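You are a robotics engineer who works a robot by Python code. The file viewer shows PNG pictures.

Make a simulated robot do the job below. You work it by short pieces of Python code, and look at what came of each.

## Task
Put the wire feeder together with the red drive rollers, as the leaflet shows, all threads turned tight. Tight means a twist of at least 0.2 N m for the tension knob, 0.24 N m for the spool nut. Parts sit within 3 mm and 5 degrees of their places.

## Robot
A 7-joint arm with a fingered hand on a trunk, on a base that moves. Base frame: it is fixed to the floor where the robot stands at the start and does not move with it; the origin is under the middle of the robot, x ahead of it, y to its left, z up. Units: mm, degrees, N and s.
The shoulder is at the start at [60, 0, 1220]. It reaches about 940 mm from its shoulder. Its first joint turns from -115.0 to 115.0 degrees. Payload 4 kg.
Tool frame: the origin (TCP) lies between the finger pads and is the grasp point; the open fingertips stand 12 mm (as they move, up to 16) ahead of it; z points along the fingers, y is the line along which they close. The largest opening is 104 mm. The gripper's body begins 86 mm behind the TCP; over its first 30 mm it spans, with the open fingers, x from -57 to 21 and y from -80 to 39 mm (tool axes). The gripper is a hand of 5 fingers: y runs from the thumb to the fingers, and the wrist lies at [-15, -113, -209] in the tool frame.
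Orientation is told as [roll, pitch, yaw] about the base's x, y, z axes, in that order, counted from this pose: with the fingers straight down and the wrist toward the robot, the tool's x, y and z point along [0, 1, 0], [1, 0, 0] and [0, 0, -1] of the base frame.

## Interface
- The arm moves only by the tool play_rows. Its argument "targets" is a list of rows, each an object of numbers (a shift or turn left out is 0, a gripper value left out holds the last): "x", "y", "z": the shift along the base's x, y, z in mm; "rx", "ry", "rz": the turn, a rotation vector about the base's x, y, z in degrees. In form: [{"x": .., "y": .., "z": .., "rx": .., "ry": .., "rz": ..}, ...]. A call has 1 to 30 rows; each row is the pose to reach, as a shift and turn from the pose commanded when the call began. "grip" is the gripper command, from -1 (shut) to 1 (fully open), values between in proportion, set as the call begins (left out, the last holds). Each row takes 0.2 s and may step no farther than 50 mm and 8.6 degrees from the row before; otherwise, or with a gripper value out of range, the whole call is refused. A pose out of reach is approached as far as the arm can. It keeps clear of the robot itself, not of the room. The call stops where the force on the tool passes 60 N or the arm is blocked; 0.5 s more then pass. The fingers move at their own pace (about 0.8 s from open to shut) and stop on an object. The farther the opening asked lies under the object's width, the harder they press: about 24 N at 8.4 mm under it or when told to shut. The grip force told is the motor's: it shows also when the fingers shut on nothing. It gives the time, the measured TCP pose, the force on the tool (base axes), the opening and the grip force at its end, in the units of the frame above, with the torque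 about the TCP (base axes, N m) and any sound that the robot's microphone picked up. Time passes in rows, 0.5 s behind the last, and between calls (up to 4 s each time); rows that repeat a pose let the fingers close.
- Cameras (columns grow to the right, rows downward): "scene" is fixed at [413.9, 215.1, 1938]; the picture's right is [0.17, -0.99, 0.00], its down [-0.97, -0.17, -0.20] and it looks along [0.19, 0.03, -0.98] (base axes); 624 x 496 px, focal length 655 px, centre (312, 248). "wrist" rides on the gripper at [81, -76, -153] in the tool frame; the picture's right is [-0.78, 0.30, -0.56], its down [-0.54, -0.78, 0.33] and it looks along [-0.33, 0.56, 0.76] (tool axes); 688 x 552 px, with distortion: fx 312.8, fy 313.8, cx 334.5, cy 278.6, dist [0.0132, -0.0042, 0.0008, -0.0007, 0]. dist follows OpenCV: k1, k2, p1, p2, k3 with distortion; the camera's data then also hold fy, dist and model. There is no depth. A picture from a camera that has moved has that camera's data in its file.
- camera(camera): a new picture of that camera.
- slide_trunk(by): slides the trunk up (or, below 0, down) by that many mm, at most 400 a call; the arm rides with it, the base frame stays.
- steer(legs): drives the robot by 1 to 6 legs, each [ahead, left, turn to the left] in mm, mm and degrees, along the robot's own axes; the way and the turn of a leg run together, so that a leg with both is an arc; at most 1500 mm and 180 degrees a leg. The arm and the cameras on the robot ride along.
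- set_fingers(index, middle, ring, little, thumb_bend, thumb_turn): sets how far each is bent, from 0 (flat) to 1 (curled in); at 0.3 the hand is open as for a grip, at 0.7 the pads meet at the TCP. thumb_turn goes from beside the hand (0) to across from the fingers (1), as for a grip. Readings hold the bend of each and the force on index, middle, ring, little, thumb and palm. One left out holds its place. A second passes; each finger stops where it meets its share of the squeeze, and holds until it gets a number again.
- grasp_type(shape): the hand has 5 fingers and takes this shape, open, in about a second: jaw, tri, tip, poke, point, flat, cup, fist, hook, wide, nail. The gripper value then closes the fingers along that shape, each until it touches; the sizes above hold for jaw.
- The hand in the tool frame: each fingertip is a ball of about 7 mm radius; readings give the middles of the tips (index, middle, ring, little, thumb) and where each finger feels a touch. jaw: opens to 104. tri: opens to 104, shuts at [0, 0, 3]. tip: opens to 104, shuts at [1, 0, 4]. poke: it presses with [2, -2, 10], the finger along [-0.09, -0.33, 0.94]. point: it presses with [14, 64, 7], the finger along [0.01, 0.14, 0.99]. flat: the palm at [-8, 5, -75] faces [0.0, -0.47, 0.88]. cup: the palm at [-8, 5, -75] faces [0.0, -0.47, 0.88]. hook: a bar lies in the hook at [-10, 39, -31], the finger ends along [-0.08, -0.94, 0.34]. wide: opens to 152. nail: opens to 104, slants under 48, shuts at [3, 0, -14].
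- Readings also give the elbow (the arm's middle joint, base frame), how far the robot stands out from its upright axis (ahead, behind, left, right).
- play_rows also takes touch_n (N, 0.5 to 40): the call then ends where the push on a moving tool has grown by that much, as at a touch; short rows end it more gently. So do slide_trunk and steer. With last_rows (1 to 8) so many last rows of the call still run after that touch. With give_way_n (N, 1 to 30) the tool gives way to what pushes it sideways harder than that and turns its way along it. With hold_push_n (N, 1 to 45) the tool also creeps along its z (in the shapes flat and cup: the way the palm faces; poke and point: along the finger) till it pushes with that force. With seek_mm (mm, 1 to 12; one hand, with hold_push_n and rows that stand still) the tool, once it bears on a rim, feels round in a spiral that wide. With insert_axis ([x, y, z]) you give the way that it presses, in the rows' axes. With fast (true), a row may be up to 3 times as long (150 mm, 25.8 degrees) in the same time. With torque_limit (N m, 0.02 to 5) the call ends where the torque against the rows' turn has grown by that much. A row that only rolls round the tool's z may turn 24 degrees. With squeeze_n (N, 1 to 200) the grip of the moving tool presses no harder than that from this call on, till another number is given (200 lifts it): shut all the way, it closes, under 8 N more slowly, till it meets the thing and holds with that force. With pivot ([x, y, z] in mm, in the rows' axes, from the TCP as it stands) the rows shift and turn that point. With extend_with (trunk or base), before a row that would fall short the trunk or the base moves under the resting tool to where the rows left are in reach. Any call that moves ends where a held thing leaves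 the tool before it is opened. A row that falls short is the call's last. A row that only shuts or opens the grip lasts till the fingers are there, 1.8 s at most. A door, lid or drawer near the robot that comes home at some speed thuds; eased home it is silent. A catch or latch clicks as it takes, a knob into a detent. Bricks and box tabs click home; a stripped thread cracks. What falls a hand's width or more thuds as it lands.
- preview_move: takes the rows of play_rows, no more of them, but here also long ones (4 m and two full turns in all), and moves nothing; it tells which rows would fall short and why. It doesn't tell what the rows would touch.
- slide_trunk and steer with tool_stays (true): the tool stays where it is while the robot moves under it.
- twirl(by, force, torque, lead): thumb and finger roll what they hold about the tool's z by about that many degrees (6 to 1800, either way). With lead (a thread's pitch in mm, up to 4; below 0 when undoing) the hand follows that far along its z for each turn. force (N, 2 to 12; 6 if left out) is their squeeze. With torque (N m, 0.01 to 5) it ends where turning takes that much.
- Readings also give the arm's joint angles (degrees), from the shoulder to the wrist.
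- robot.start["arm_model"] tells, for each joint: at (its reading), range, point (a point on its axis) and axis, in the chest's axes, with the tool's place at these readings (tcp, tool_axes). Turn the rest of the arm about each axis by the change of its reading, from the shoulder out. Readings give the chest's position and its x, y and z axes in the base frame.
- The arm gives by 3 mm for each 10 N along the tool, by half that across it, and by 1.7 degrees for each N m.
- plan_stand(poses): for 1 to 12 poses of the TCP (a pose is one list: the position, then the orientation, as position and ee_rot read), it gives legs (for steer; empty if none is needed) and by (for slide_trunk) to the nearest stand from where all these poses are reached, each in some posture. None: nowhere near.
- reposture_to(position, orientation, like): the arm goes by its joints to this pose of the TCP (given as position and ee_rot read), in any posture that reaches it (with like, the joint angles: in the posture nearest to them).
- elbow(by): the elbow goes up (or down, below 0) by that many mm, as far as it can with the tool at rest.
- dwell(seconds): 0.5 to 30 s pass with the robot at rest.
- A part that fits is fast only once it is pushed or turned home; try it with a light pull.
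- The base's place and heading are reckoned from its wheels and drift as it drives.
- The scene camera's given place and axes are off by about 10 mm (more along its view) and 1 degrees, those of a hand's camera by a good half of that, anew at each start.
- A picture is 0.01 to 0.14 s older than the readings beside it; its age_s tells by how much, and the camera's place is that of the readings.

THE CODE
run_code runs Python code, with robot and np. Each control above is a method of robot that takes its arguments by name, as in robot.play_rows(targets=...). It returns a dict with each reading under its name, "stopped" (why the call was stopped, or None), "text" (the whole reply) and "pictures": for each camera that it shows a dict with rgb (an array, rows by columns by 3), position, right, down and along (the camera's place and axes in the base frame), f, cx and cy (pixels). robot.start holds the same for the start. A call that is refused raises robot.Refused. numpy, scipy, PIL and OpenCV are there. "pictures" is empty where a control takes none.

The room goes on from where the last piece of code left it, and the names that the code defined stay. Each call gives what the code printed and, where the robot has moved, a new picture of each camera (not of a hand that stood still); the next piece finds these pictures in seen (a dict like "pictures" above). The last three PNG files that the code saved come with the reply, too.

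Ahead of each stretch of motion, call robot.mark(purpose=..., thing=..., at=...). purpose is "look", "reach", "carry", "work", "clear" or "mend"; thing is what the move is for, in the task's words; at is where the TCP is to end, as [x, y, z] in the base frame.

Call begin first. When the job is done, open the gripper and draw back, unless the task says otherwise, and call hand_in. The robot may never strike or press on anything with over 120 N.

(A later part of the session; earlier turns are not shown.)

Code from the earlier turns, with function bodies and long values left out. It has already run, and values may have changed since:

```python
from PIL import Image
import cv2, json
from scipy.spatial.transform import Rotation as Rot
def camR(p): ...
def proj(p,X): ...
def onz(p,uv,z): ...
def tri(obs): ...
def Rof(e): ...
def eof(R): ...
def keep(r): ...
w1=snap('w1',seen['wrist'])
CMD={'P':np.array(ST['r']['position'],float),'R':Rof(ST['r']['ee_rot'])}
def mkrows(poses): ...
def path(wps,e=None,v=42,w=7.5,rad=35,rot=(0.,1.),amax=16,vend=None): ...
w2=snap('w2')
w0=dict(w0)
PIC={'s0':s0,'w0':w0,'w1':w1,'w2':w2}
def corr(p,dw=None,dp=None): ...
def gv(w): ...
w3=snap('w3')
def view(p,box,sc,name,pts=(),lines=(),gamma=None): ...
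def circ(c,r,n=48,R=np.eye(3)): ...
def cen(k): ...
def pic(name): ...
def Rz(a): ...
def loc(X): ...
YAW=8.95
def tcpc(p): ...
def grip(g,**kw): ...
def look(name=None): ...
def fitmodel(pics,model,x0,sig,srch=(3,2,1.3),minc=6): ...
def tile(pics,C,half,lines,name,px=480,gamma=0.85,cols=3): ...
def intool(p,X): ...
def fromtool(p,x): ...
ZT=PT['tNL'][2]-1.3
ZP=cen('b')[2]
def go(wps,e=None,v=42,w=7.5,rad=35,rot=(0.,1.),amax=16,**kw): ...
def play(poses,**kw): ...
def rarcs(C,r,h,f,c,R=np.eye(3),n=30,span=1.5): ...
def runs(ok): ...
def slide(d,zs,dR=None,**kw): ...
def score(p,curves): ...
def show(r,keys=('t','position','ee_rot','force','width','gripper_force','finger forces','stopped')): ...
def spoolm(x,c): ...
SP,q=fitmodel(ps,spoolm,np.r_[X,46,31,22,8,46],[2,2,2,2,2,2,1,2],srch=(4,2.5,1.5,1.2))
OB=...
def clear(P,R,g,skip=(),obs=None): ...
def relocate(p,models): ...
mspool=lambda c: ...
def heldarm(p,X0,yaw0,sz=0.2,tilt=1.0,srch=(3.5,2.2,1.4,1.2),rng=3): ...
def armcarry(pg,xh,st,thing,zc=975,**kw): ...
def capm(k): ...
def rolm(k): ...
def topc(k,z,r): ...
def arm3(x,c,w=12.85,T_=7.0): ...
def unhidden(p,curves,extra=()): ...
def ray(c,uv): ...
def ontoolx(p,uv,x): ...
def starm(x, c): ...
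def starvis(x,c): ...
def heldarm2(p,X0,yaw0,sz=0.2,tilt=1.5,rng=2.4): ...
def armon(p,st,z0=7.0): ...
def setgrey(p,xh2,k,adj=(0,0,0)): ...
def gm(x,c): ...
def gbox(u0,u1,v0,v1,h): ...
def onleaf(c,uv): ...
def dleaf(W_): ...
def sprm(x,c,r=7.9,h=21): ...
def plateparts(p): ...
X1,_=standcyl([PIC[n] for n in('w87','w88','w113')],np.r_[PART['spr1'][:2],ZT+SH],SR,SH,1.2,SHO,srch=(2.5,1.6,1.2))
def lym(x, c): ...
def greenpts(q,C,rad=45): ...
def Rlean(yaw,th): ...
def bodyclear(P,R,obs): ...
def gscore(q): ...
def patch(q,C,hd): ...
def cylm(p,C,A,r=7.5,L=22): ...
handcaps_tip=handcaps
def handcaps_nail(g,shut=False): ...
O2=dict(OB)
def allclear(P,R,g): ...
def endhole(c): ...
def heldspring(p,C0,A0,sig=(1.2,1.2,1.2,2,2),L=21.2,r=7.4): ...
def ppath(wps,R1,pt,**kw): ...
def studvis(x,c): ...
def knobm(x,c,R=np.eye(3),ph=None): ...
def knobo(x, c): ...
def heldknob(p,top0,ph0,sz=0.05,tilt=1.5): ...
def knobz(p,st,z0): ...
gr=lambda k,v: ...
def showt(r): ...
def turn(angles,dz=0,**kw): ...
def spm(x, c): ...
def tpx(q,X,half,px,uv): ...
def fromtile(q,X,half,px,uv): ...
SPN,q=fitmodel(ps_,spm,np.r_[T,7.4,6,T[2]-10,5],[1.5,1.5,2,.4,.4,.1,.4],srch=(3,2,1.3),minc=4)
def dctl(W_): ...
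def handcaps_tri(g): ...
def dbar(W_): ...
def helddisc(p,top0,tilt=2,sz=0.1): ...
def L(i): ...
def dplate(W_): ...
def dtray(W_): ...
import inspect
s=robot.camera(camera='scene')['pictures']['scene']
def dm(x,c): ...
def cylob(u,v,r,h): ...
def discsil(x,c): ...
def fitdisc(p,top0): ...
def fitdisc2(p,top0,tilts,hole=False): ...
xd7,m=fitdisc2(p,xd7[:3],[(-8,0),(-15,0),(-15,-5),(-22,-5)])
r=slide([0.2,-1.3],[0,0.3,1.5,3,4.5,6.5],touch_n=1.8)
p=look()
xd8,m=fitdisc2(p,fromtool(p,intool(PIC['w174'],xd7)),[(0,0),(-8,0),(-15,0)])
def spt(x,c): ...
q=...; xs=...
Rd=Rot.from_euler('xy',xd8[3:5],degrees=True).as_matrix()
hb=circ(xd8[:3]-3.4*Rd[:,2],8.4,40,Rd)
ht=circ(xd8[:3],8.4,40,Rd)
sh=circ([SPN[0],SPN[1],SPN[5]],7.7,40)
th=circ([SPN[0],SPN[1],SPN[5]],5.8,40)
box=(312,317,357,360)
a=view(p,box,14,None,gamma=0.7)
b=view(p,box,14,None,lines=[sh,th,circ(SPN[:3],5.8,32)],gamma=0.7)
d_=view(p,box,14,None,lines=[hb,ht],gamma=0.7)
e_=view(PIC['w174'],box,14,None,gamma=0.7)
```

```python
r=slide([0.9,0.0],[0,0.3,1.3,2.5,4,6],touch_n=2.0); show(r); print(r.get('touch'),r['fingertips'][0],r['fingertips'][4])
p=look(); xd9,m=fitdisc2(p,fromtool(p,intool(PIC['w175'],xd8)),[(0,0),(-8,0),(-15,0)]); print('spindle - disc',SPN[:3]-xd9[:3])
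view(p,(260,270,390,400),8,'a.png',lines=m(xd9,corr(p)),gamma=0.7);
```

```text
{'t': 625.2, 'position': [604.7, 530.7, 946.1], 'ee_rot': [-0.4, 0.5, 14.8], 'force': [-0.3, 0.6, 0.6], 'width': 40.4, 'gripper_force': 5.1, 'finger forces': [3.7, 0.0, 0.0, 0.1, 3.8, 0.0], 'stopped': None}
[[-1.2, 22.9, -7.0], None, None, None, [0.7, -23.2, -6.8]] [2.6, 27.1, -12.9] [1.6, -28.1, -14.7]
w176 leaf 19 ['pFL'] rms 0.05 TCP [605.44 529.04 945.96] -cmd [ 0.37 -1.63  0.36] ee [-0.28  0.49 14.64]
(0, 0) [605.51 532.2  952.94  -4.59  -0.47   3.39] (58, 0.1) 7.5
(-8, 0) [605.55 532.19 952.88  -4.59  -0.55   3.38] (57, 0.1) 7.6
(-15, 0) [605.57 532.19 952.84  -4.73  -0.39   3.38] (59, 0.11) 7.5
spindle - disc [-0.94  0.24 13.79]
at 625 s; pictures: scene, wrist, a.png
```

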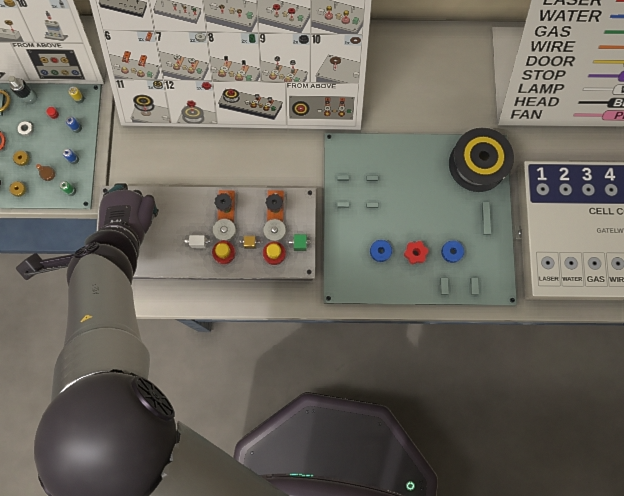

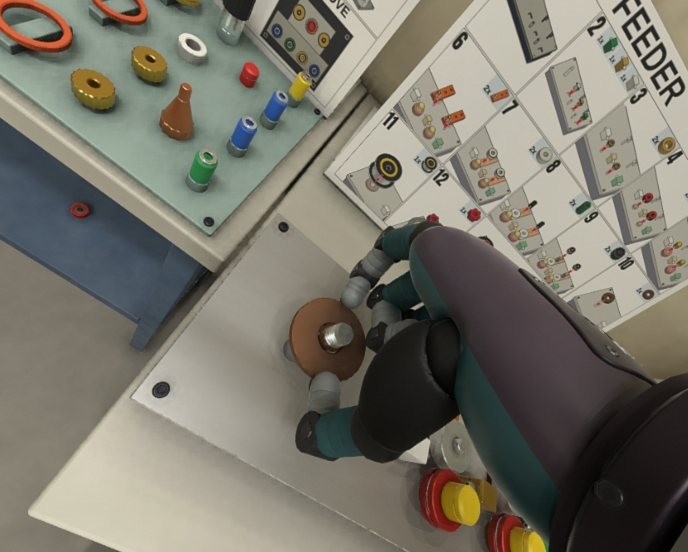

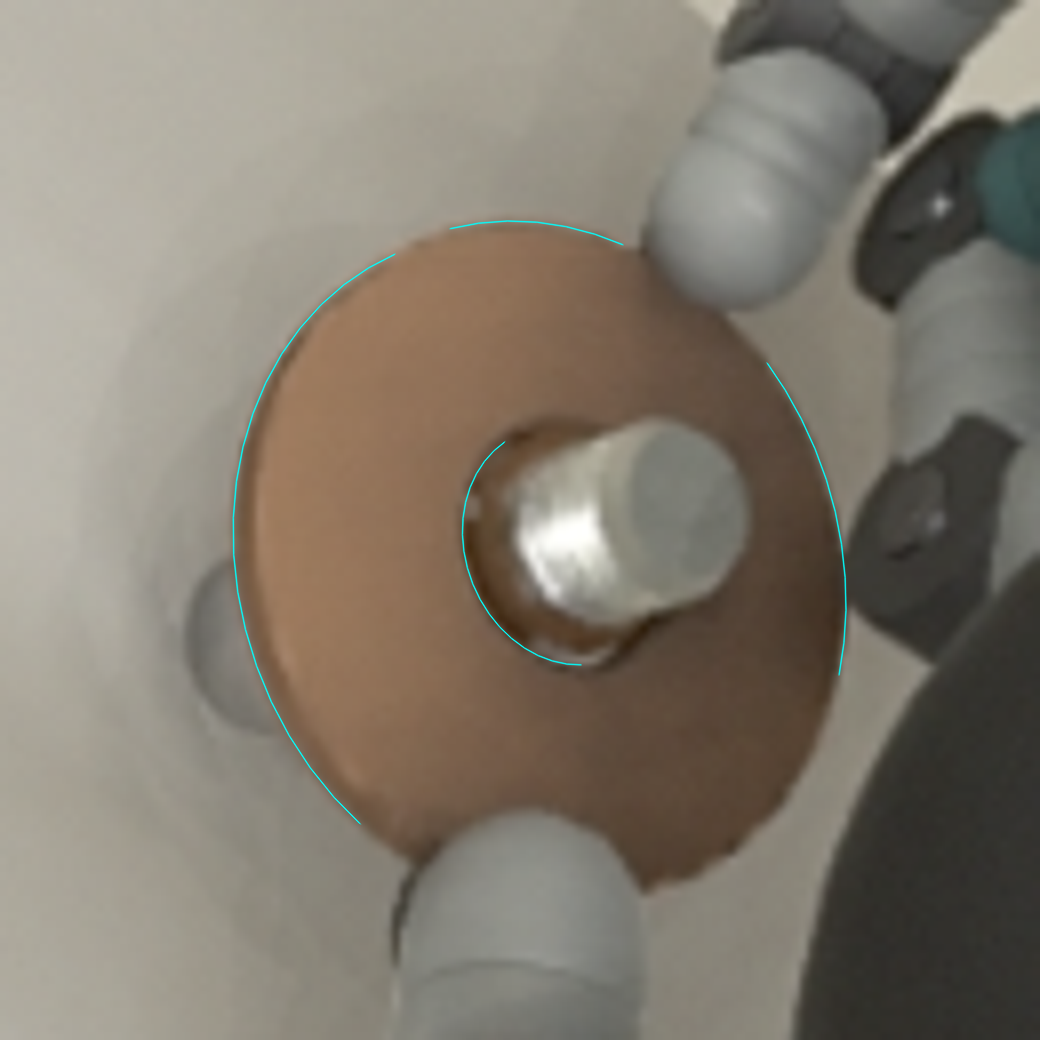

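```python
r=slide([0,0],[2.0],touch_n=2.0) if False else None
robot.mark(purpose='clear',thing='brake disc',at=[float(v) for v in CMD['P']])
r=grip(gv(52)); show(r); print(r.get('touch'),r['fingertips'])
p=look()
c=corr(p); D0=np.array([SPN[0],SPN[1],ZP+3.4])
view(p,(230,270,390,410),7,'a.png',lines=[circ(D0,24,48)],gamma=0.8);
```

```text
{'t': 626.6, 'position': [604.8, 530.5, 945.8], 'ee_rot': [-0.4, 0.5, 14.8], 'force': [0.0, 0.1, 0.0], 'width': 52.7, 'gripper_force': 0.1, 'finger forces': [0.0, 0.0, 0.1, 0.0, 0.1, 0.0], 'stopped': None} mean force: [0.0, 0.11, 0.36]
None [[0.2, 32.9, -10.8], [-9.1, -4.1, -46.6], [-25.3, -7.0, -56.2], [-36.6, -7.2, -62.6], [0.3, -34.2, -11.4]]
w177 leaf 19 ['pFL'] rms 0.05 TCP [605.51 528.92 945.58] -cmd [ 0.44 -1.75 -0.02] ee [-0.29  0.49 14.66]
at 627 s; pictures: scene, wrist, a.png
```

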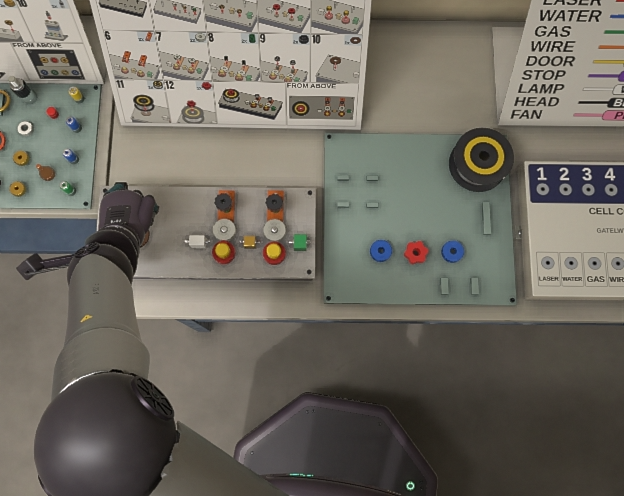

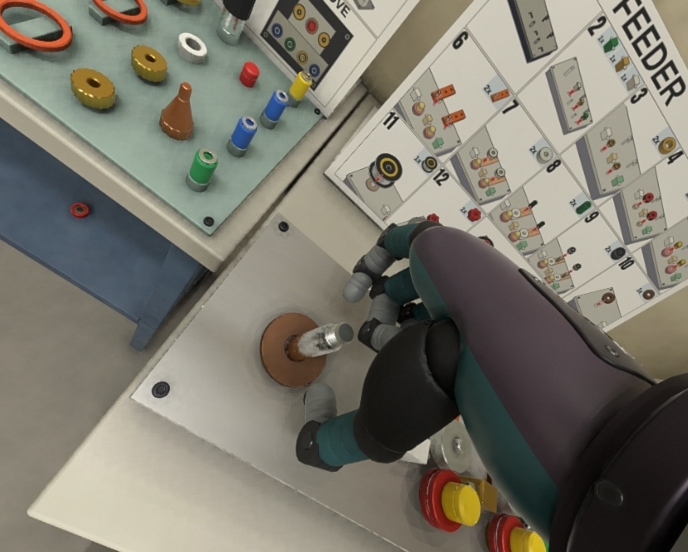

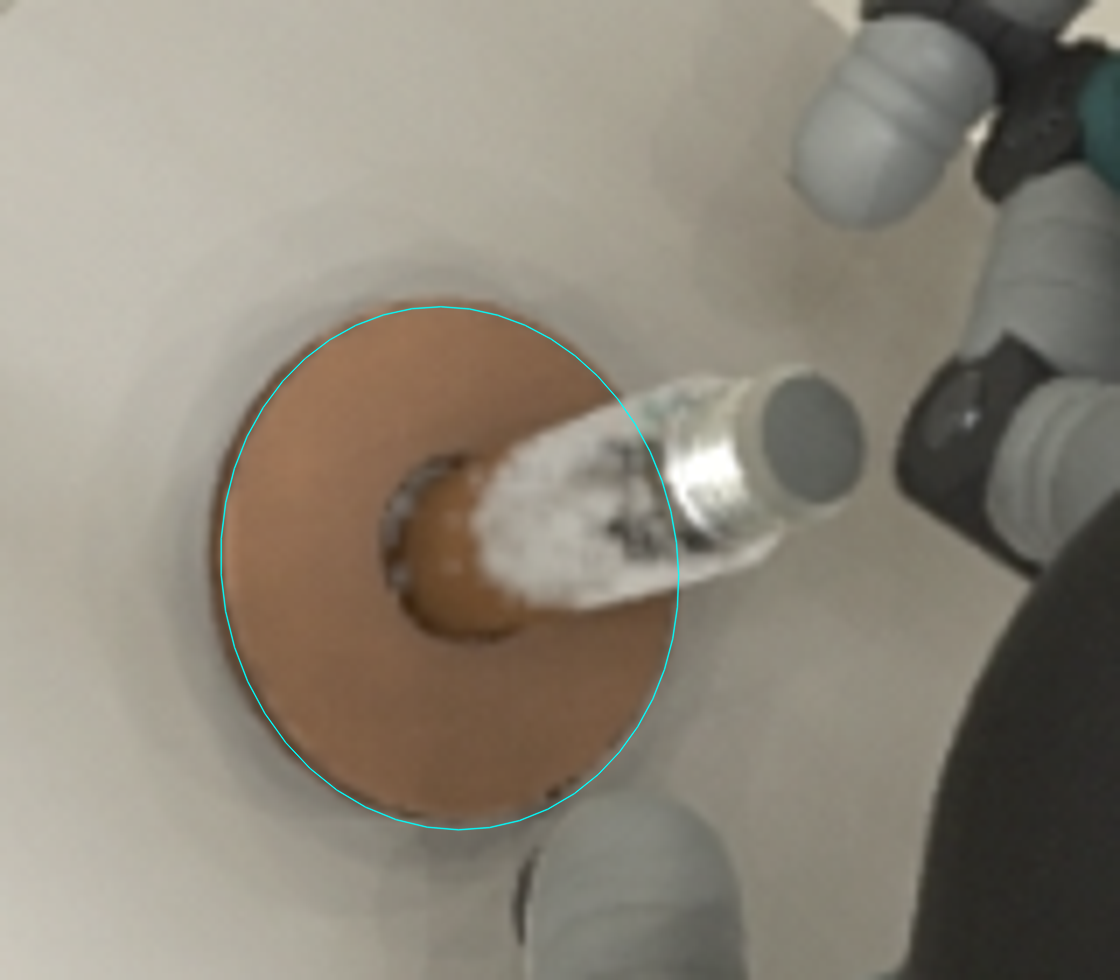

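```python
print(SP,loc(np.r_[SP[:2],ZT]))
cands=[]
C=np.array([SP[0],SP[1],ZT+22])
for n,q in PIC.items():
    if 'R' not in q: continue
    c=corr(q); d=C-c['position']; z=d@c['along']
    if z<50: continue
    uv=proj(c,C)[0]
    if 60<uv[0]<630 and 50<uv[1]<300: cands.append((round(float(np.linalg.norm(d))),n,uv.round()))
cands.sort(key=lambda a:a[0]); print(cands[:14])
ns=[c_[1] for c_ in cands[:5]]+['w167']
tile([PIC[n] for n in ns],C,85,lambda c:[],'a.png');
```

```text
[831.16  -8.71 910.42  49.48  32.98  23.7    8.11  49.6 ] [ 152.   -383.76  -43.01]
[(194, 'w75', array([284., 202.])), (218, 'w74', array([264., 222.])), (264, 'w53', array([436., 272.])), (271, 'w88', array([421., 228.])), (271, 'w89', array([421., 228.])), (271, 'w95', array([455., 230.])), (272, 'w96', array([451., 233.])), (273, 'w92', array([417., 232.])), (277, 'w90', array([412., 234.])), (277, 'w91', array([412., 234.])), (278, 'w97', array([441., 238.])), (286, 'w52', array([408., 282.])), (287, 'w93', array([417., 245.])), (288, 'w94', array([420., 245.]))]
at 627 s; pictures: a.png
```

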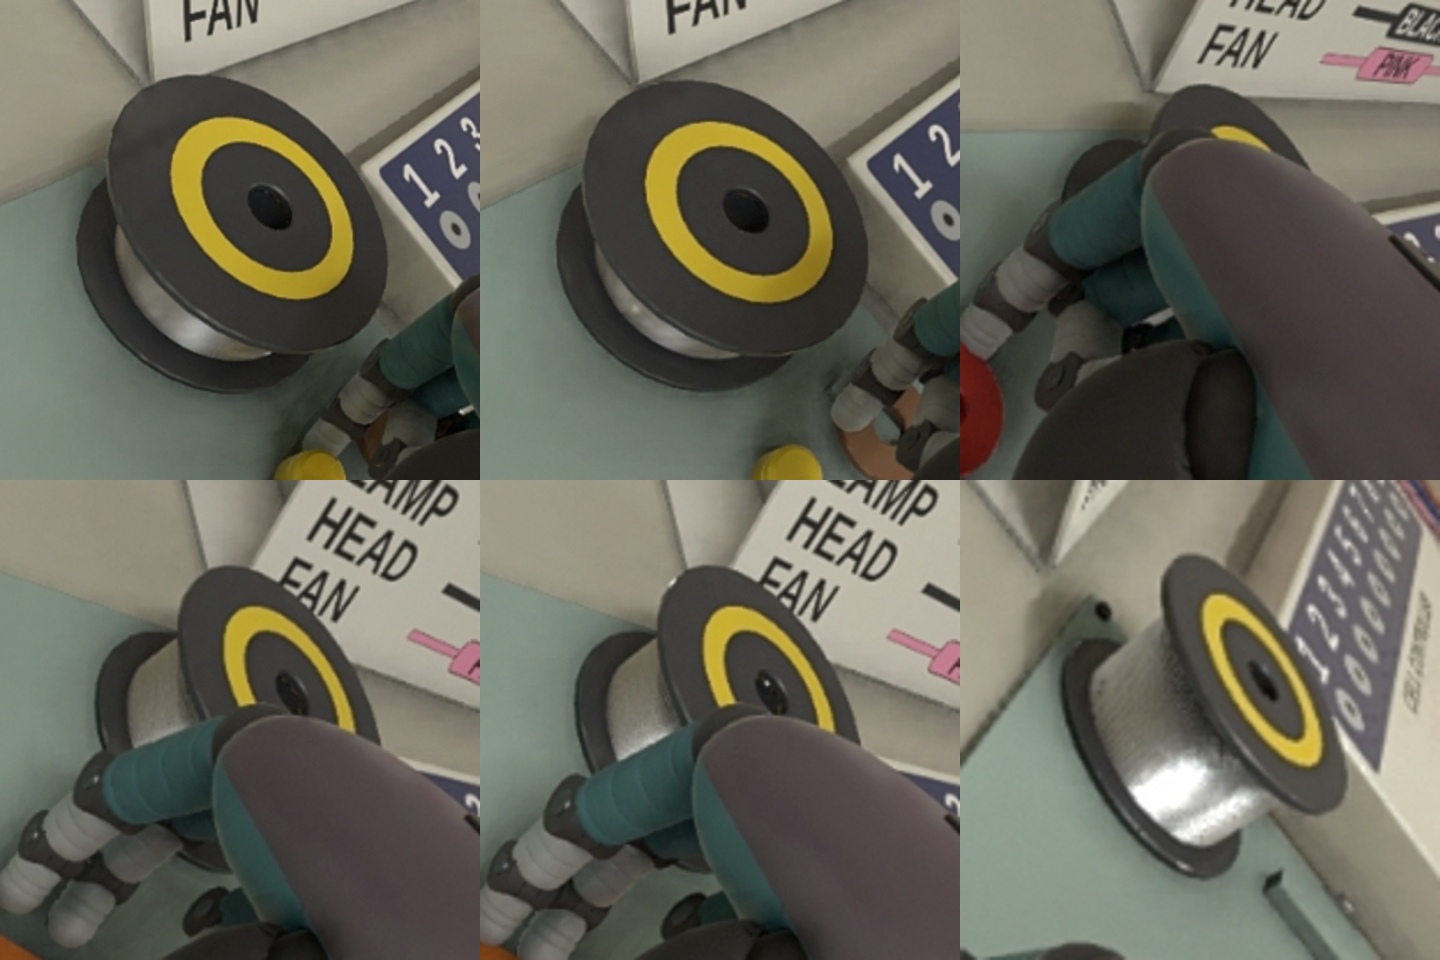

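```python
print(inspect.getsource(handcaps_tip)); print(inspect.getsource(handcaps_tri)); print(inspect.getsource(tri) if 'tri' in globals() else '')
q=PIC['w167']; c=corr(q)
X1=onz(c,[[838/2,213/2]],860.3) if True else None
print('right card corner',X1,loc(np.ravel(X1)))
s=seen['scene']
Image.fromarray(s['rgb']).crop((400,40,624,260)).resize((896,880),Image.BICUBIC).save('a.png')
```

```text
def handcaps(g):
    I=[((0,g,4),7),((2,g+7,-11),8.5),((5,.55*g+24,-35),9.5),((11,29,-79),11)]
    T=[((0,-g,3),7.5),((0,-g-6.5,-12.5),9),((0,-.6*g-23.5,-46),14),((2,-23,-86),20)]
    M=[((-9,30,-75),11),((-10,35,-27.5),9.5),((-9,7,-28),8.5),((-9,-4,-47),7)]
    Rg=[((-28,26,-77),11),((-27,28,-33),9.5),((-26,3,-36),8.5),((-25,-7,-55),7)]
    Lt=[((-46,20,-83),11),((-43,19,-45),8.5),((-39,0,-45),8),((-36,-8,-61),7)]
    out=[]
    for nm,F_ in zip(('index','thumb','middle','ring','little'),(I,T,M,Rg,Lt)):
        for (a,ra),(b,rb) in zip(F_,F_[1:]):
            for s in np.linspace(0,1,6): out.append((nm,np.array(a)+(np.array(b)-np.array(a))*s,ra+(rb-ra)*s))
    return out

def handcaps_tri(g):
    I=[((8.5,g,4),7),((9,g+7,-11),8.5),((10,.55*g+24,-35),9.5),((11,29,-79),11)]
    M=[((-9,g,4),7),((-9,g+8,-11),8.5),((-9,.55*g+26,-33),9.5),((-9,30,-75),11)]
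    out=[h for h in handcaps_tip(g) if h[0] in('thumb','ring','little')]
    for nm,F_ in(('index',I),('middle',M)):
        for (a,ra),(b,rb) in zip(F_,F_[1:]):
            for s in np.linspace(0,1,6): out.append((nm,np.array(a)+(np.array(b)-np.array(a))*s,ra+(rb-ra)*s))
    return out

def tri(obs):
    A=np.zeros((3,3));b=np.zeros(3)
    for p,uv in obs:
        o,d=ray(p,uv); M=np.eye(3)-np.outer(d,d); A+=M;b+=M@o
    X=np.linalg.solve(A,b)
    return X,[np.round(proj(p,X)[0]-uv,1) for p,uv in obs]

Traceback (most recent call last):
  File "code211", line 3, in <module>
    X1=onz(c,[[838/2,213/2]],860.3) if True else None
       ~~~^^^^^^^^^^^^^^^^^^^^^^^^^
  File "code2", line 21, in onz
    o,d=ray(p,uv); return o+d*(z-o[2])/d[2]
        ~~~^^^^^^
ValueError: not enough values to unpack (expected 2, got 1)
at 627 s; pictures: none, as the robot has not moved
```

```python
X1=onz(corr(PIC['w167']),(838/2,213/2),860.3); print('right card corner',loc(X1))
RC=loc(X1)
def dcard(W_):
    L=(W_-cen('b'))@Rz(-YAW).T; z=W_[:,2]-860.3; dn=(RC[0]+0.3*z-L[:,0])/np.hypot(1,.3); dv=np.maximum(0,L[:,1]-RC[1])
    return np.where(dv>0,np.hypot(np.maximum(dn,0),dv),dn)
OB['card']=dcard; O2['card']=dcard
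yawP=36.; Rp=Rof([0,0,yawP]); soff=np.array([-6.,0,0])
tg=np.array([SP[0],SP[1],929.])-Rp@soff; t=tg-np.array([-0.5,0,-0.5])
wps=[np.r_[CMD['P'][:2],983.],np.r_[0.75*t[:2]+0.25*CMD['P'][:2],972.],t]
ps=path(wps,Rp,v=48,rad=22,rot=(0.12,0.9),amax=16); print(len(ps))
worst=[(clear(P_,R_,33,('tray',)),allclear(P_,R_,33)[1]) for P_,R_ in ps[3:]]; print(min(w[0] for w in worst),min(w[1] for w in worst))
print([ (loc(P_).round()) for P_,R_ in ps[:6]])
print(robot.preview_move(targets=mkrows(ps))['text'])
```

```text
right card corner [ 226.1  -431.61  -49.08]
17
(25.2, 'knobR', 'thumb') (61.6, 'card')
[array([ 13., 184.,  44.]), array([ 14., 180.,  67.]), array([ 23., 143.,  73.]), array([34., 98., 71.]), array([45., 52., 70.]), array([56.,  6., 69.])]
every row is in reach
fingertips at the last pose, as now bent (base frame): [[854.0, 15.0, 941.0], [830.0, -14.0, 977.0], [837.0, -28.0, 987.0], [844.0, -38.0, 993.0], [800.0, -24.0, 942.0]]
at 627 s; pictures: scene, wrist
```

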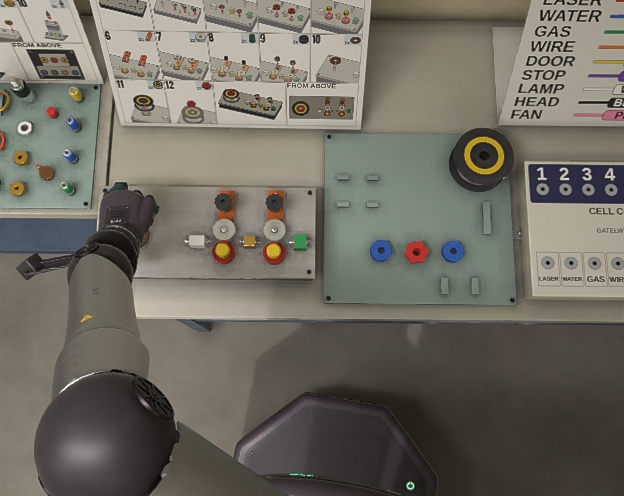

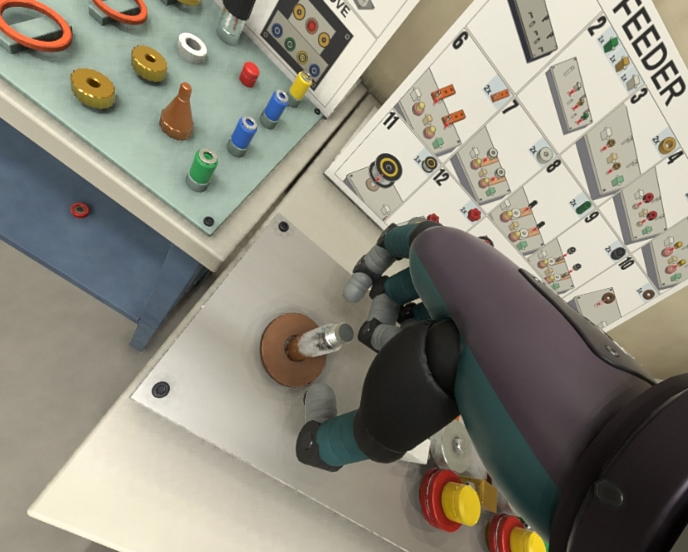

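```python
robot.mark(purpose='reach',thing='spool',at=[float(tg[0]),float(tg[1]),899.0])
r=play(ps,squeeze_n=200); show(r)
r=keep(robot.grasp_type(shape='wide')); show(r); print(r['fingertips'],r['bend'],r['joint angles'])
p=look()
SP2,q=fitmodel([p],lambda x,c:[cv for cv in spoolm(np.r_[x,SP[3:]],c)],SP[:3],[1.5,1.5,.3],srch=(3,2,1.3)); print(SP2,q,SP2-SP[:3],intool(p,SP2))
view(p,(200,200,460,480),4,'a.png',lines=spoolm(np.r_[SP2,SP[3:]],corr(p)),gamma=0.8);
```

```text
{'t': 630.6, 'position': [828.4, -4.4, 929.8], 'ee_rot': [0.0, 0.3, 36.0], 'force': [-0.2, -0.4, -0.7], 'width': 52.7, 'gripper_force': 0.0, 'finger forces': [0.1, 0.0, 0.1, 0.1, 0.1, 0.1], 'stopped': None}
{'t': 631.5, 'position': [828.7, -4.5, 929.8], 'ee_rot': [0.0, 0.3, 36.0], 'force': [0.0, -0.2, 0.0], 'width': 151.3, 'gripper_force': 0.1, 'finger forces': [0.0, 0.0, 0.0, 0.0, 0.0, 0.0], 'stopped': None}
[[5.9, 81.0, -14.1], [-11.5, 77.6, -10.9], [-27.8, 75.1, -12.0], [-46.4, 72.2, -29.7], [-1.8, -82.6, -14.6]] [0.15, 0.2, 0.19, 0.11, 0.0, 1.0] [-2.8, 73.5, -45.1, 67.5, -84.9, -61.5, 75.0]
Traceback (most recent call last):
  File "code213", line 4, in <module>
    p=look()
  File "code27", line 28, in look
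    print(name,'leaf',k,s,'rms %.2f'%rms,'TCP',P,'-cmd',P-CMD['P'],'ee',eof(R)); return p
                                                                        ~~~^^^
  File "code3", line 4, in eof
    def eof(R): return Rot.from_matrix(R@R0.T).as_euler('xyz',degrees=True)
                       ~~~~~~~~~~~~~~~^^^^^^^^
ValueError: Expected `matrix` to have shape (3, 3) or (N, 3, 3), got (3,)
at 631 s; pictures: scene, wrist
```

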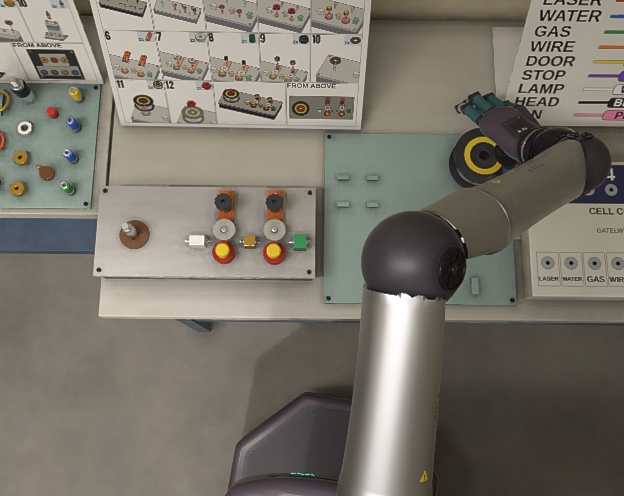

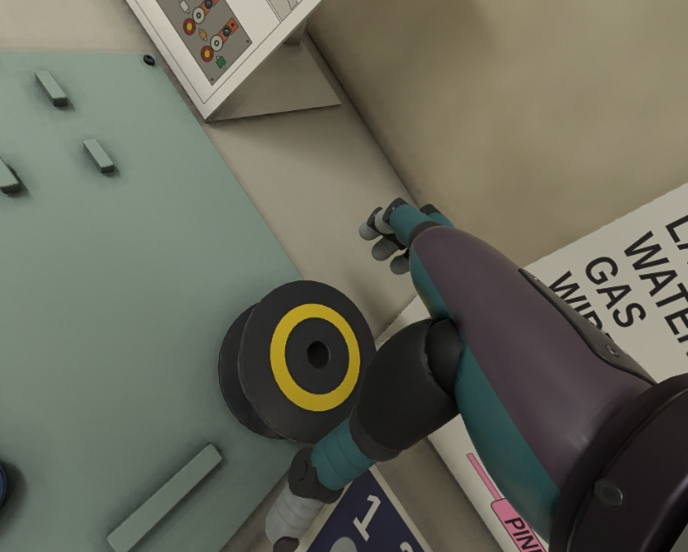

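```python
import linecache,re
CARD=RC.copy()
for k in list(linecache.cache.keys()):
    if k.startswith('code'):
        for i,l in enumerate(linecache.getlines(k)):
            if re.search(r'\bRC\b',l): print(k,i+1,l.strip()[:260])
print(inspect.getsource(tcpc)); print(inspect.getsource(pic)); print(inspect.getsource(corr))
```

```text
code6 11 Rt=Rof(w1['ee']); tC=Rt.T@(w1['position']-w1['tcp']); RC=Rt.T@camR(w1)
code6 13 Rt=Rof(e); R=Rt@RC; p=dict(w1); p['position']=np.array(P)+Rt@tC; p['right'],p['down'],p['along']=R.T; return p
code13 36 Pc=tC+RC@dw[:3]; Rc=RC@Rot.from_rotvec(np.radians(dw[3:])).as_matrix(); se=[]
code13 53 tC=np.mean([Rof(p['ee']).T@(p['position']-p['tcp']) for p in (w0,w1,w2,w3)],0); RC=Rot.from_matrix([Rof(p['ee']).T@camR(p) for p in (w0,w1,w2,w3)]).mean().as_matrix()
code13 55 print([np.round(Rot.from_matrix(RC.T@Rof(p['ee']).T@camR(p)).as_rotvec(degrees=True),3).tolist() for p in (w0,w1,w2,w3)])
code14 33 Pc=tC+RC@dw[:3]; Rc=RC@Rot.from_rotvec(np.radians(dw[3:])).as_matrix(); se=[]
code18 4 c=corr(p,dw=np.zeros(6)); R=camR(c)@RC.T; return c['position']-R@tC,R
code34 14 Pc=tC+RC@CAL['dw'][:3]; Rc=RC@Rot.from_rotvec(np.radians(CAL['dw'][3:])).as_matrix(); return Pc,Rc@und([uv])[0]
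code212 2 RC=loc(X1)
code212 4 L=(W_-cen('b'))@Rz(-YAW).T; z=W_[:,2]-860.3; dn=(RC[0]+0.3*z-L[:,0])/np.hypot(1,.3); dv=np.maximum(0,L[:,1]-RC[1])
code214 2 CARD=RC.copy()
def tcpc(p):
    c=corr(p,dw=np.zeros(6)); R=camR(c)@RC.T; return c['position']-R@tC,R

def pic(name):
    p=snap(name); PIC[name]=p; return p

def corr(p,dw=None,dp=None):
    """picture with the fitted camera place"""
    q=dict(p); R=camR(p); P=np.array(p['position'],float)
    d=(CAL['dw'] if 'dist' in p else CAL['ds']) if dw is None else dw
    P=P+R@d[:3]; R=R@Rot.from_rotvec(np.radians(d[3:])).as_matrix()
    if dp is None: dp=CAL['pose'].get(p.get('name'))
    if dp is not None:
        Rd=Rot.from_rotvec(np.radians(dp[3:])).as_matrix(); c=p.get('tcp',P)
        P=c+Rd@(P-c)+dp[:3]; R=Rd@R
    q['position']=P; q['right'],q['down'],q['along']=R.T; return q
at 631 s; pictures: none, as the robot has not moved
```

```python
RC=Rot.from_matrix([Rof(q_['ee']).T@camR(q_) for q_ in (w0,w1,w2,w3)]).mean().as_matrix()
print('check',tcpc(PIC['w177'])[0],PIC['w177']['P'],eof(tcpc(PIC['w177'])[1]))
def dcard(W_):
    L=(W_-cen('b'))@Rz(-YAW).T; z=W_[:,2]-860.3; dn=(CARD[0]+0.3*z-L[:,0])/np.hypot(1,.3); dv=np.maximum(0,L[:,1]-CARD[1])
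    return np.where(dv>0,np.hypot(np.maximum(dn,0),dv),dn)
OB['card']=dcard; O2['card']=dcard
p=look()
def sptop(x,c,R=np.eye(3)): return [circ(x[:3],SP[4],48,R),circ(x[:3],SP[5],40,R),circ(x[:3],SP[6],20,R)]
SP2,q=fitmodel([p],sptop,SP[:3],[1.5,1.5,.3],srch=(3,2,1.3)); print(SP2,q,SP2-SP[:3],intool(p,SP2))
view(p,(200,180,460,480),4,'a.png',lines=spoolm(np.r_[SP2,SP[3:]],corr(p)),gamma=0.8);
```

```text
check [605.51 528.92 945.58] [605.51 528.92 945.58] [-0.29  0.49 14.66]
w179 leaf 1 ['tFL'] rms 0.45 TCP [828.4   -3.25 929.56] -cmd [0.27 0.61 0.06] ee [ 0.08  0.39 36.  ]
[831.61  -8.57 910.58] (108, 0.11) [0.45 0.14 0.16] [-6.22 -0.41 18.98]
at 631 s; pictures: a.png
```

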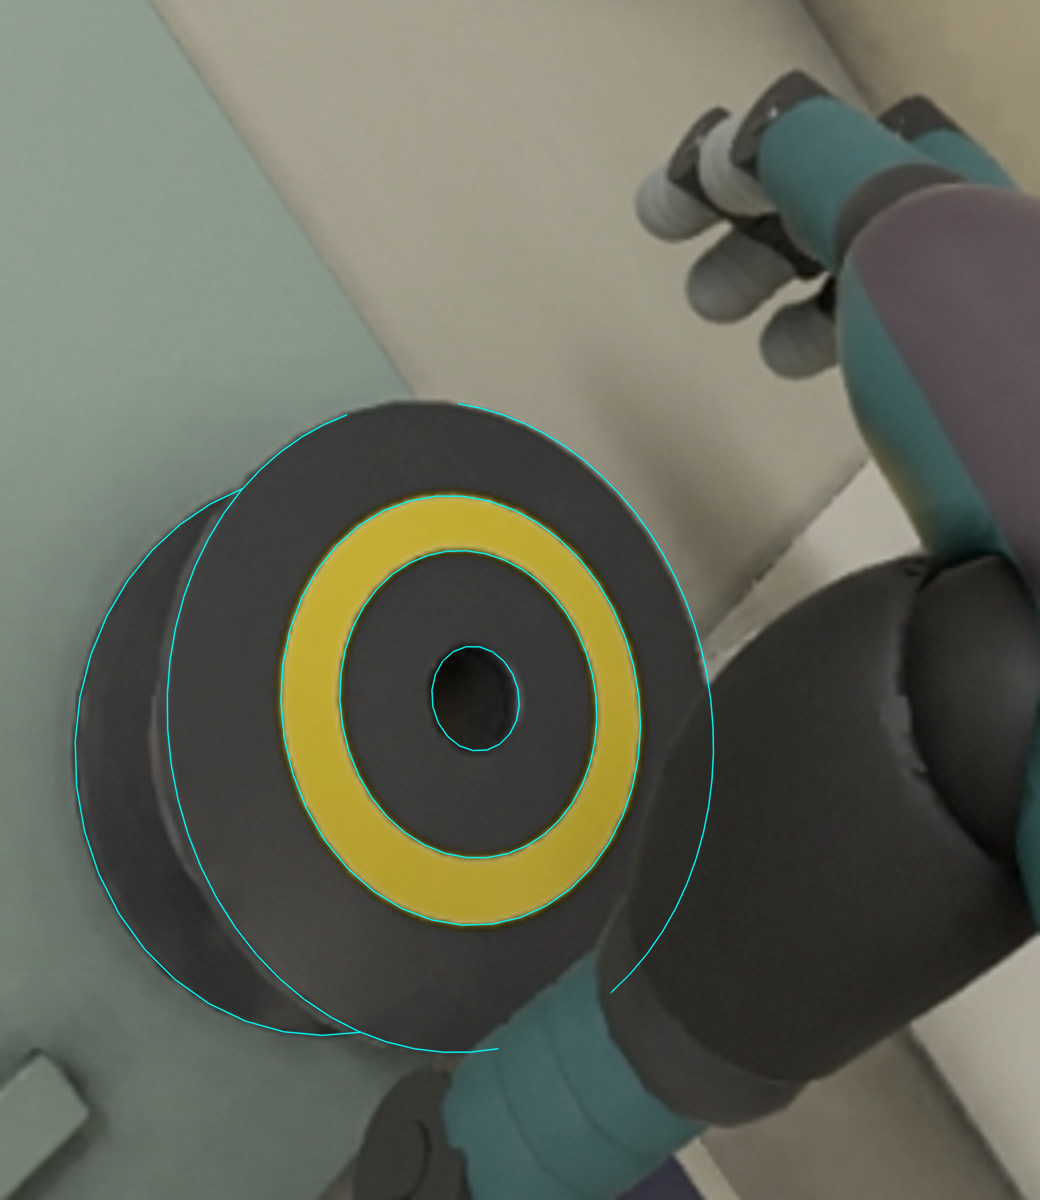

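```python
tgt=np.array([SP2[0],SP2[1],899.5])-CMD['R']@[-6,0,0]; t=CMD['P']+tgt-p['P']
r=go([t],v=14,amax=8,grip=114/152*2-1); show(r); print(r['fingertips'],r['bend'])
p=look(); SP3,q=fitmodel([p],sptop,SP2,[1.5,1.5,.3],srch=(3,2,1.3)); print(SP3,q,intool(p,SP3))
view(p,(200,180,460,500),3.5,'a.png',gamma=0.7);
```

```text
{'t': 633.8, 'position': [827.2, -4.4, 900.6], 'ee_rot': [0.0, 0.3, 36.0], 'force': [0.4, -0.5, 0.5], 'width': 112.3, 'gripper_force': 0.0, 'finger forces': [0.0, 0.0, 0.1, 0.0, 0.0, 0.0], 'stopped': None}
[[6.3, 62.5, -0.5], [-10.5, 64.2, 1.7], [-28.0, 64.1, -2.9], [-43.1, 61.1, -21.4], [0.1, -64.9, -0.8]] [0.29, 0.28, 0.27, 0.25, 0.37, 0.97]
w180 leaf 0 [] rms 0.00 TCP [827.39  -4.91 899.32] -cmd [-0.41 -0.58 -0.12] ee [-0.07  0.44 35.94]
[832.29 -10.22 909.75] (82, 0.11) [ -7.19   0.77 -10.43]
at 634 s; pictures: scene, wrist, a.png
```

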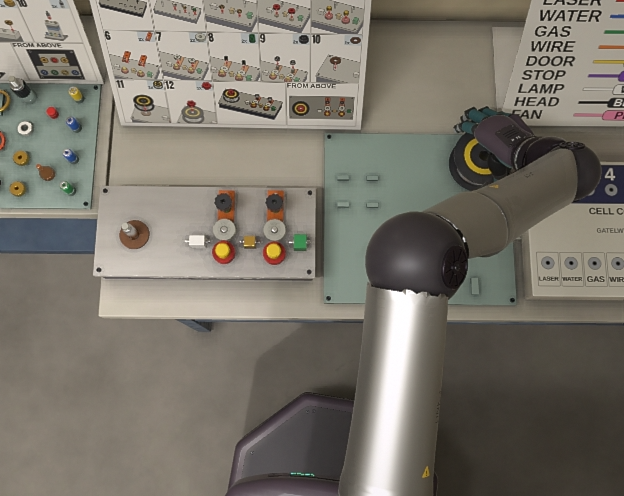

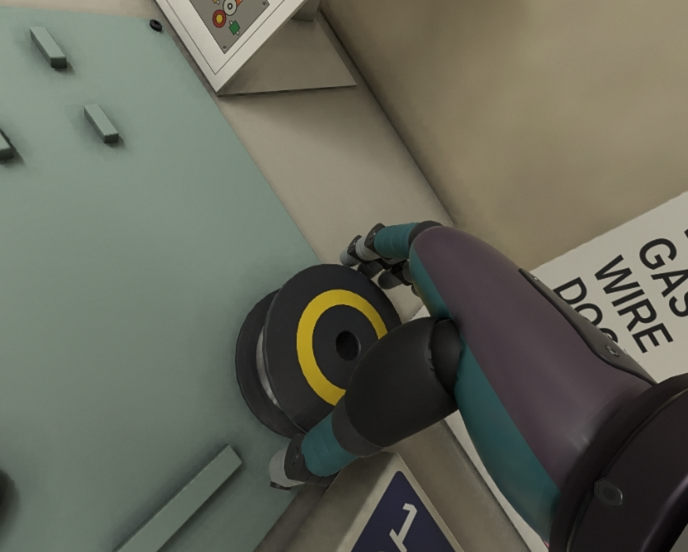

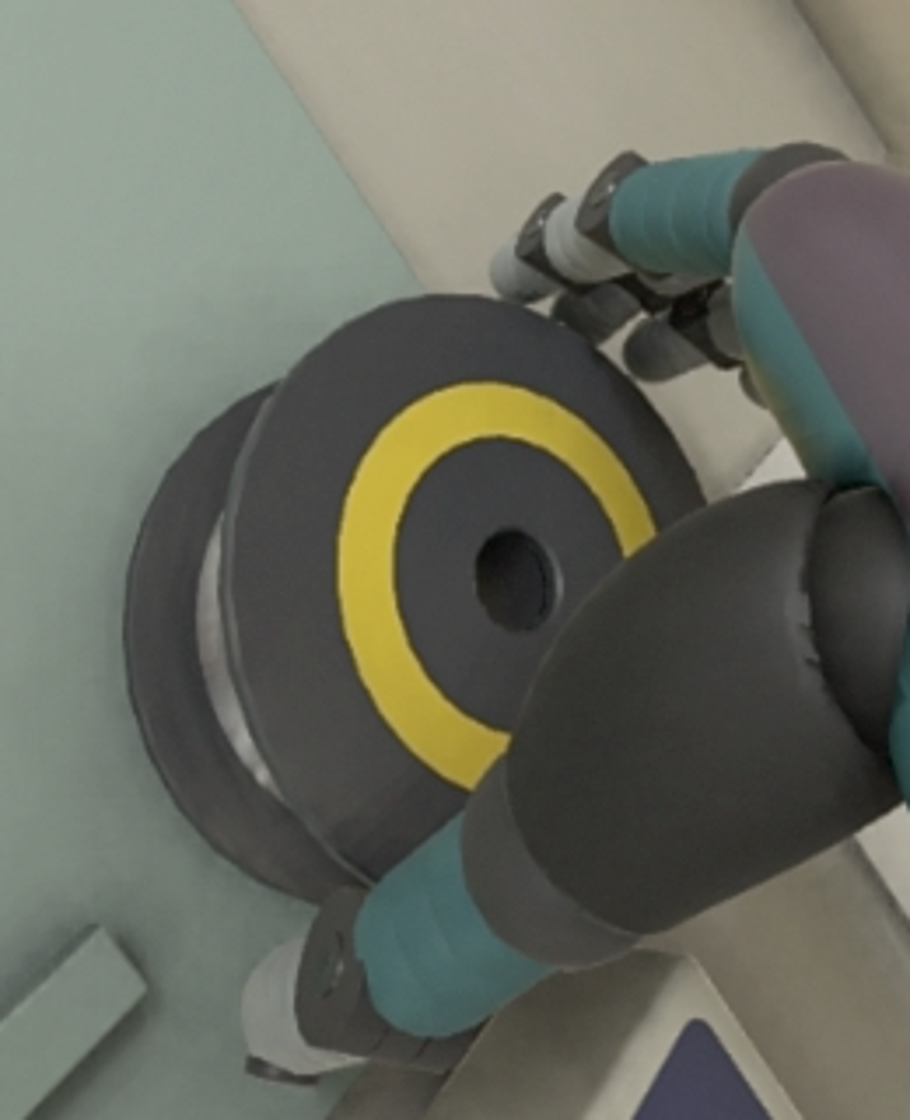

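```python
r=grip(-1,squeeze_n=20); showt(r); print(r['fingertips'],r['bend'],r.get('touch'))
p=look()
def sp5(x,c): return sptop(x,c,Rot.from_euler('xy',x[3:5],degrees=True).as_matrix())
SP4,q=fitmodel([p],sp5,np.r_[SP3,0,0],[2,2,1,2,2],srch=(3,2,1.3)); print(SP4,q,intool(p,SP4))
view(p,(200,180,460,500),3.5,'a.png',gamma=0.7,lines=sp5(SP4,corr(p)));
```

```text
{'t': 636.1, 'position': [827.3, -3.9, 900.4], 'ee_rot': [0.1, 0.6, 36.0], 'force': [1.3, -0.2, 1.6], 'ft_torque': [-0.04, 0.28, -0.01], 'width': 94.9, 'gripper_force': 20.5, 'finger forces': [13.6, 11.6, 2.9, 0.1, 24.6, 0.0], 'stopped': None} mean force: [0.07, 0.03, 0.28]
[[4.9, 55.7, 3.8], [-11.8, 43.4, 4.5], [-28.1, 45.2, -0.1], [-42.2, 47.7, -15.0], [1.0, -57.2, 1.3]] [0.33, 0.43, 0.41, 0.4, 0.34, 0.98] [[6.1, 45.5, -11.6], [-10.4, 46.8, -6.9], [-26.4, 44.4, -9.5], None, [0.4, -49.1, -10.2]]
w181 leaf 0 [] rms 0.00 TCP [828.3  -4.8 898.2] -cmd [ 0.5  -0.47 -1.23] ee [ 0.15  0.75 36.  ]
[833.12 -10.81 907.95   0.77  -0.44] (76, 0.17) [-7.67  0.24 -9.77]
at 636 s; pictures: scene, wrist, a.png
```

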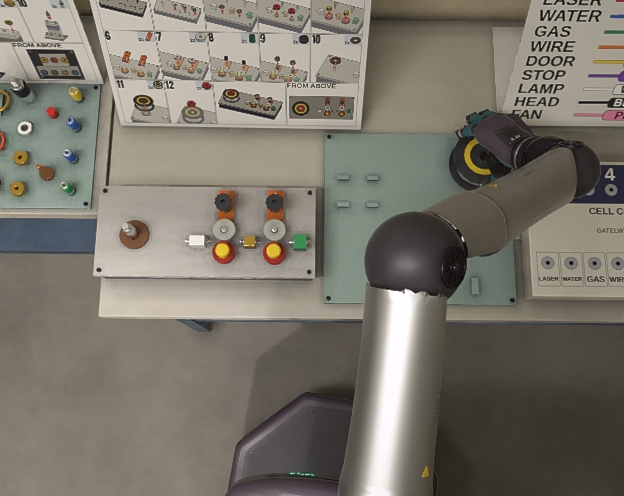

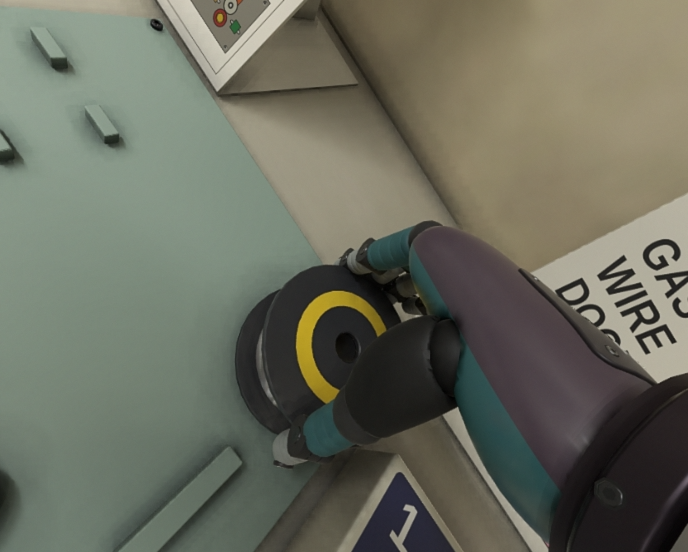

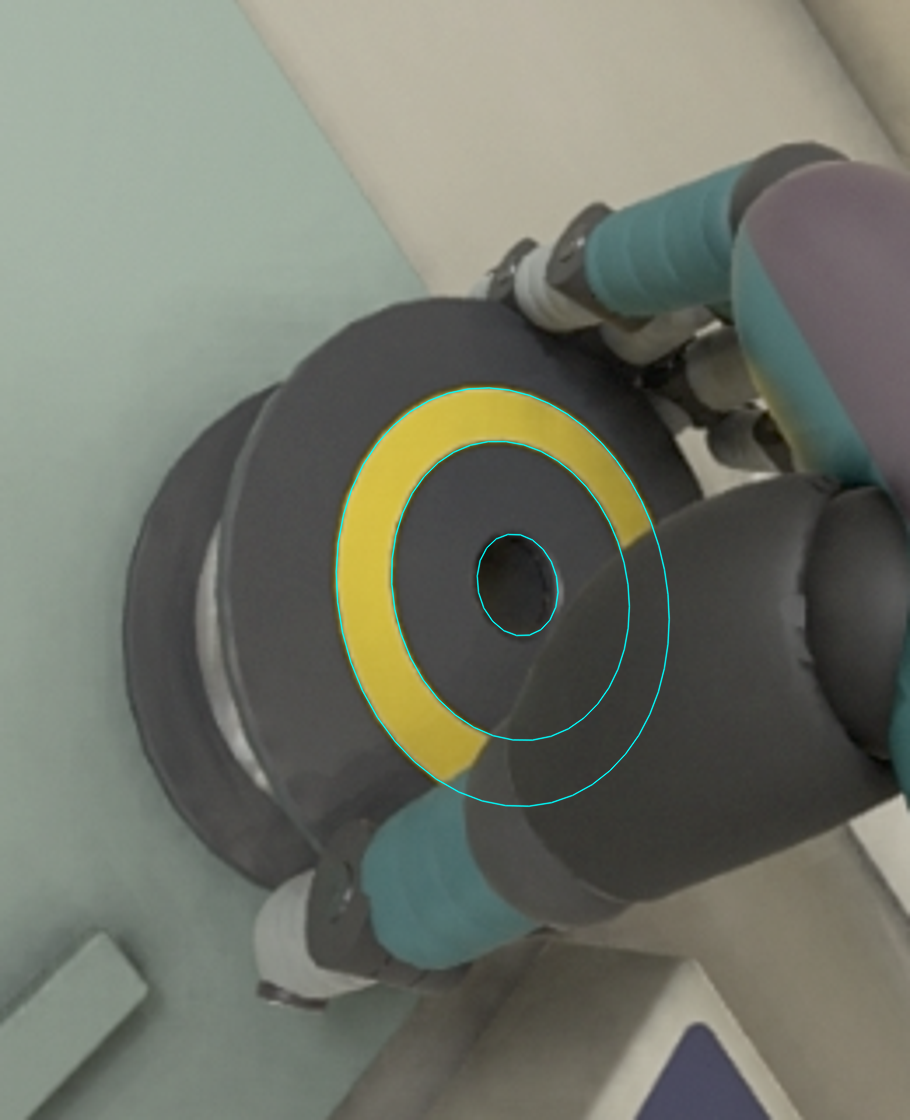

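```python
robot.mark(purpose='carry',thing='spool',at=[float(SPN[0]),float(SPN[1]),947.0])
P0=CMD['P'].copy()
r=play([(P0+[0,0,z],CMD['R']) for z in (2.5,7,12)]); showt(r); print(r['fingertips'],r['bend'],r.get('touch'))
p=look()
def spfull(x,c):
    R=Rot.from_euler('xy',x[3:5],degrees=True).as_matrix()
    return sptop(x,c,R)+[rarcs(x[:3],49.6,44.0,0.8,c,R,span=1.2)[1]]
def fitspool(p,top0,t0=(0,0),sig=(2,2,1,2,2),srch=(3.5,2.5,1.5,1.2)):
    c=corr(p); x0=np.r_[top0,t0]
    def vis(cv):
        uv=proj(c,cv); return ~cv2.dilate(THM,np.ones((3,3),np.uint8))[np.clip(uv[:,1].astype(int),0,551),np.clip(uv[:,0].astype(int),0,687)].astype(bool)
    sel=[(k,g) for k,cv in enumerate(spfull(x0,c)) for g in runs(vis(cv))]; m=lambda x,c:[spfull(x,c)[k][g] for k,g in sel]
    x,q=fitmodel([p],m,x0,sig,srch=srch,minc=5); R=Rot.from_euler('xy',x[3:5],degrees=True).as_matrix()
    print('spool',x,q,'in tool',intool(p,x),'axis in tool',np.degrees(p['R'].T@R[:,2])[:2],'foot',x[:3]-44*R[:,2]); return x,m
THM=np.zeros((552,688),np.uint8)
poly=(np.array([(250,900),(310,870),(335,825),(375,810),(470,765),(520,660),(580,570),(680,505),(800,470),(910,470),(910,1120),(250,1120)])/3.5+[200,180]).astype(np.int32)
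cv2.fillPoly(THM,[poly],1)
SP5,m=fitspool(p,fromtool(p,intool(PIC['w181'],SP4)))
view(p,(200,180,460,500),3.5,'a.png',gamma=0.7,lines=m(SP5,corr(p)));
```

```text
{'t': 637.3, 'position': [827.5, -5.3, 911.7], 'ee_rot': [0.0, 0.2, 36.0], 'force': [-0.3, -0.4, -4.8], 'ft_torque': [0.02, 0.01, 0.01], 'width': 94.9, 'gripper_force': 19.8, 'finger forces': [11.2, 11.5, 2.4, 0.9, 23.5, 0.1], 'stopped': None}
[[4.9, 55.7, 3.8], [-11.8, 43.0, 3.7], [-28.0, 45.2, 0.8], [-43.2, 41.7, -11.1], [1.0, -56.0, 3.2]] [0.33, 0.43, 0.41, 0.45, 0.34, 0.98] [[6.2, 46.5, -9.9], [-10.8, 47.1, -7.1], [-26.2, 44.1, -8.7], [-39.7, 36.8, -11.9], [1.4, -47.9, -8.0]]
w182 leaf 1 ['tFL'] rms 0.53 TCP [827.18  -3.54 910.81] -cmd [-0.62  0.79 -0.63] ee [ 0.05  0.31 36.01]
spool [830.76  -9.2  921.21  -0.9   -1.72] (92, 0.16) in tool [ -6.67  -0.49 -10.4 ] axis in tool [ 1.78 -1.17] foot [832.08  -9.89 877.23]
at 637 s; pictures: scene, wrist, a.png
```

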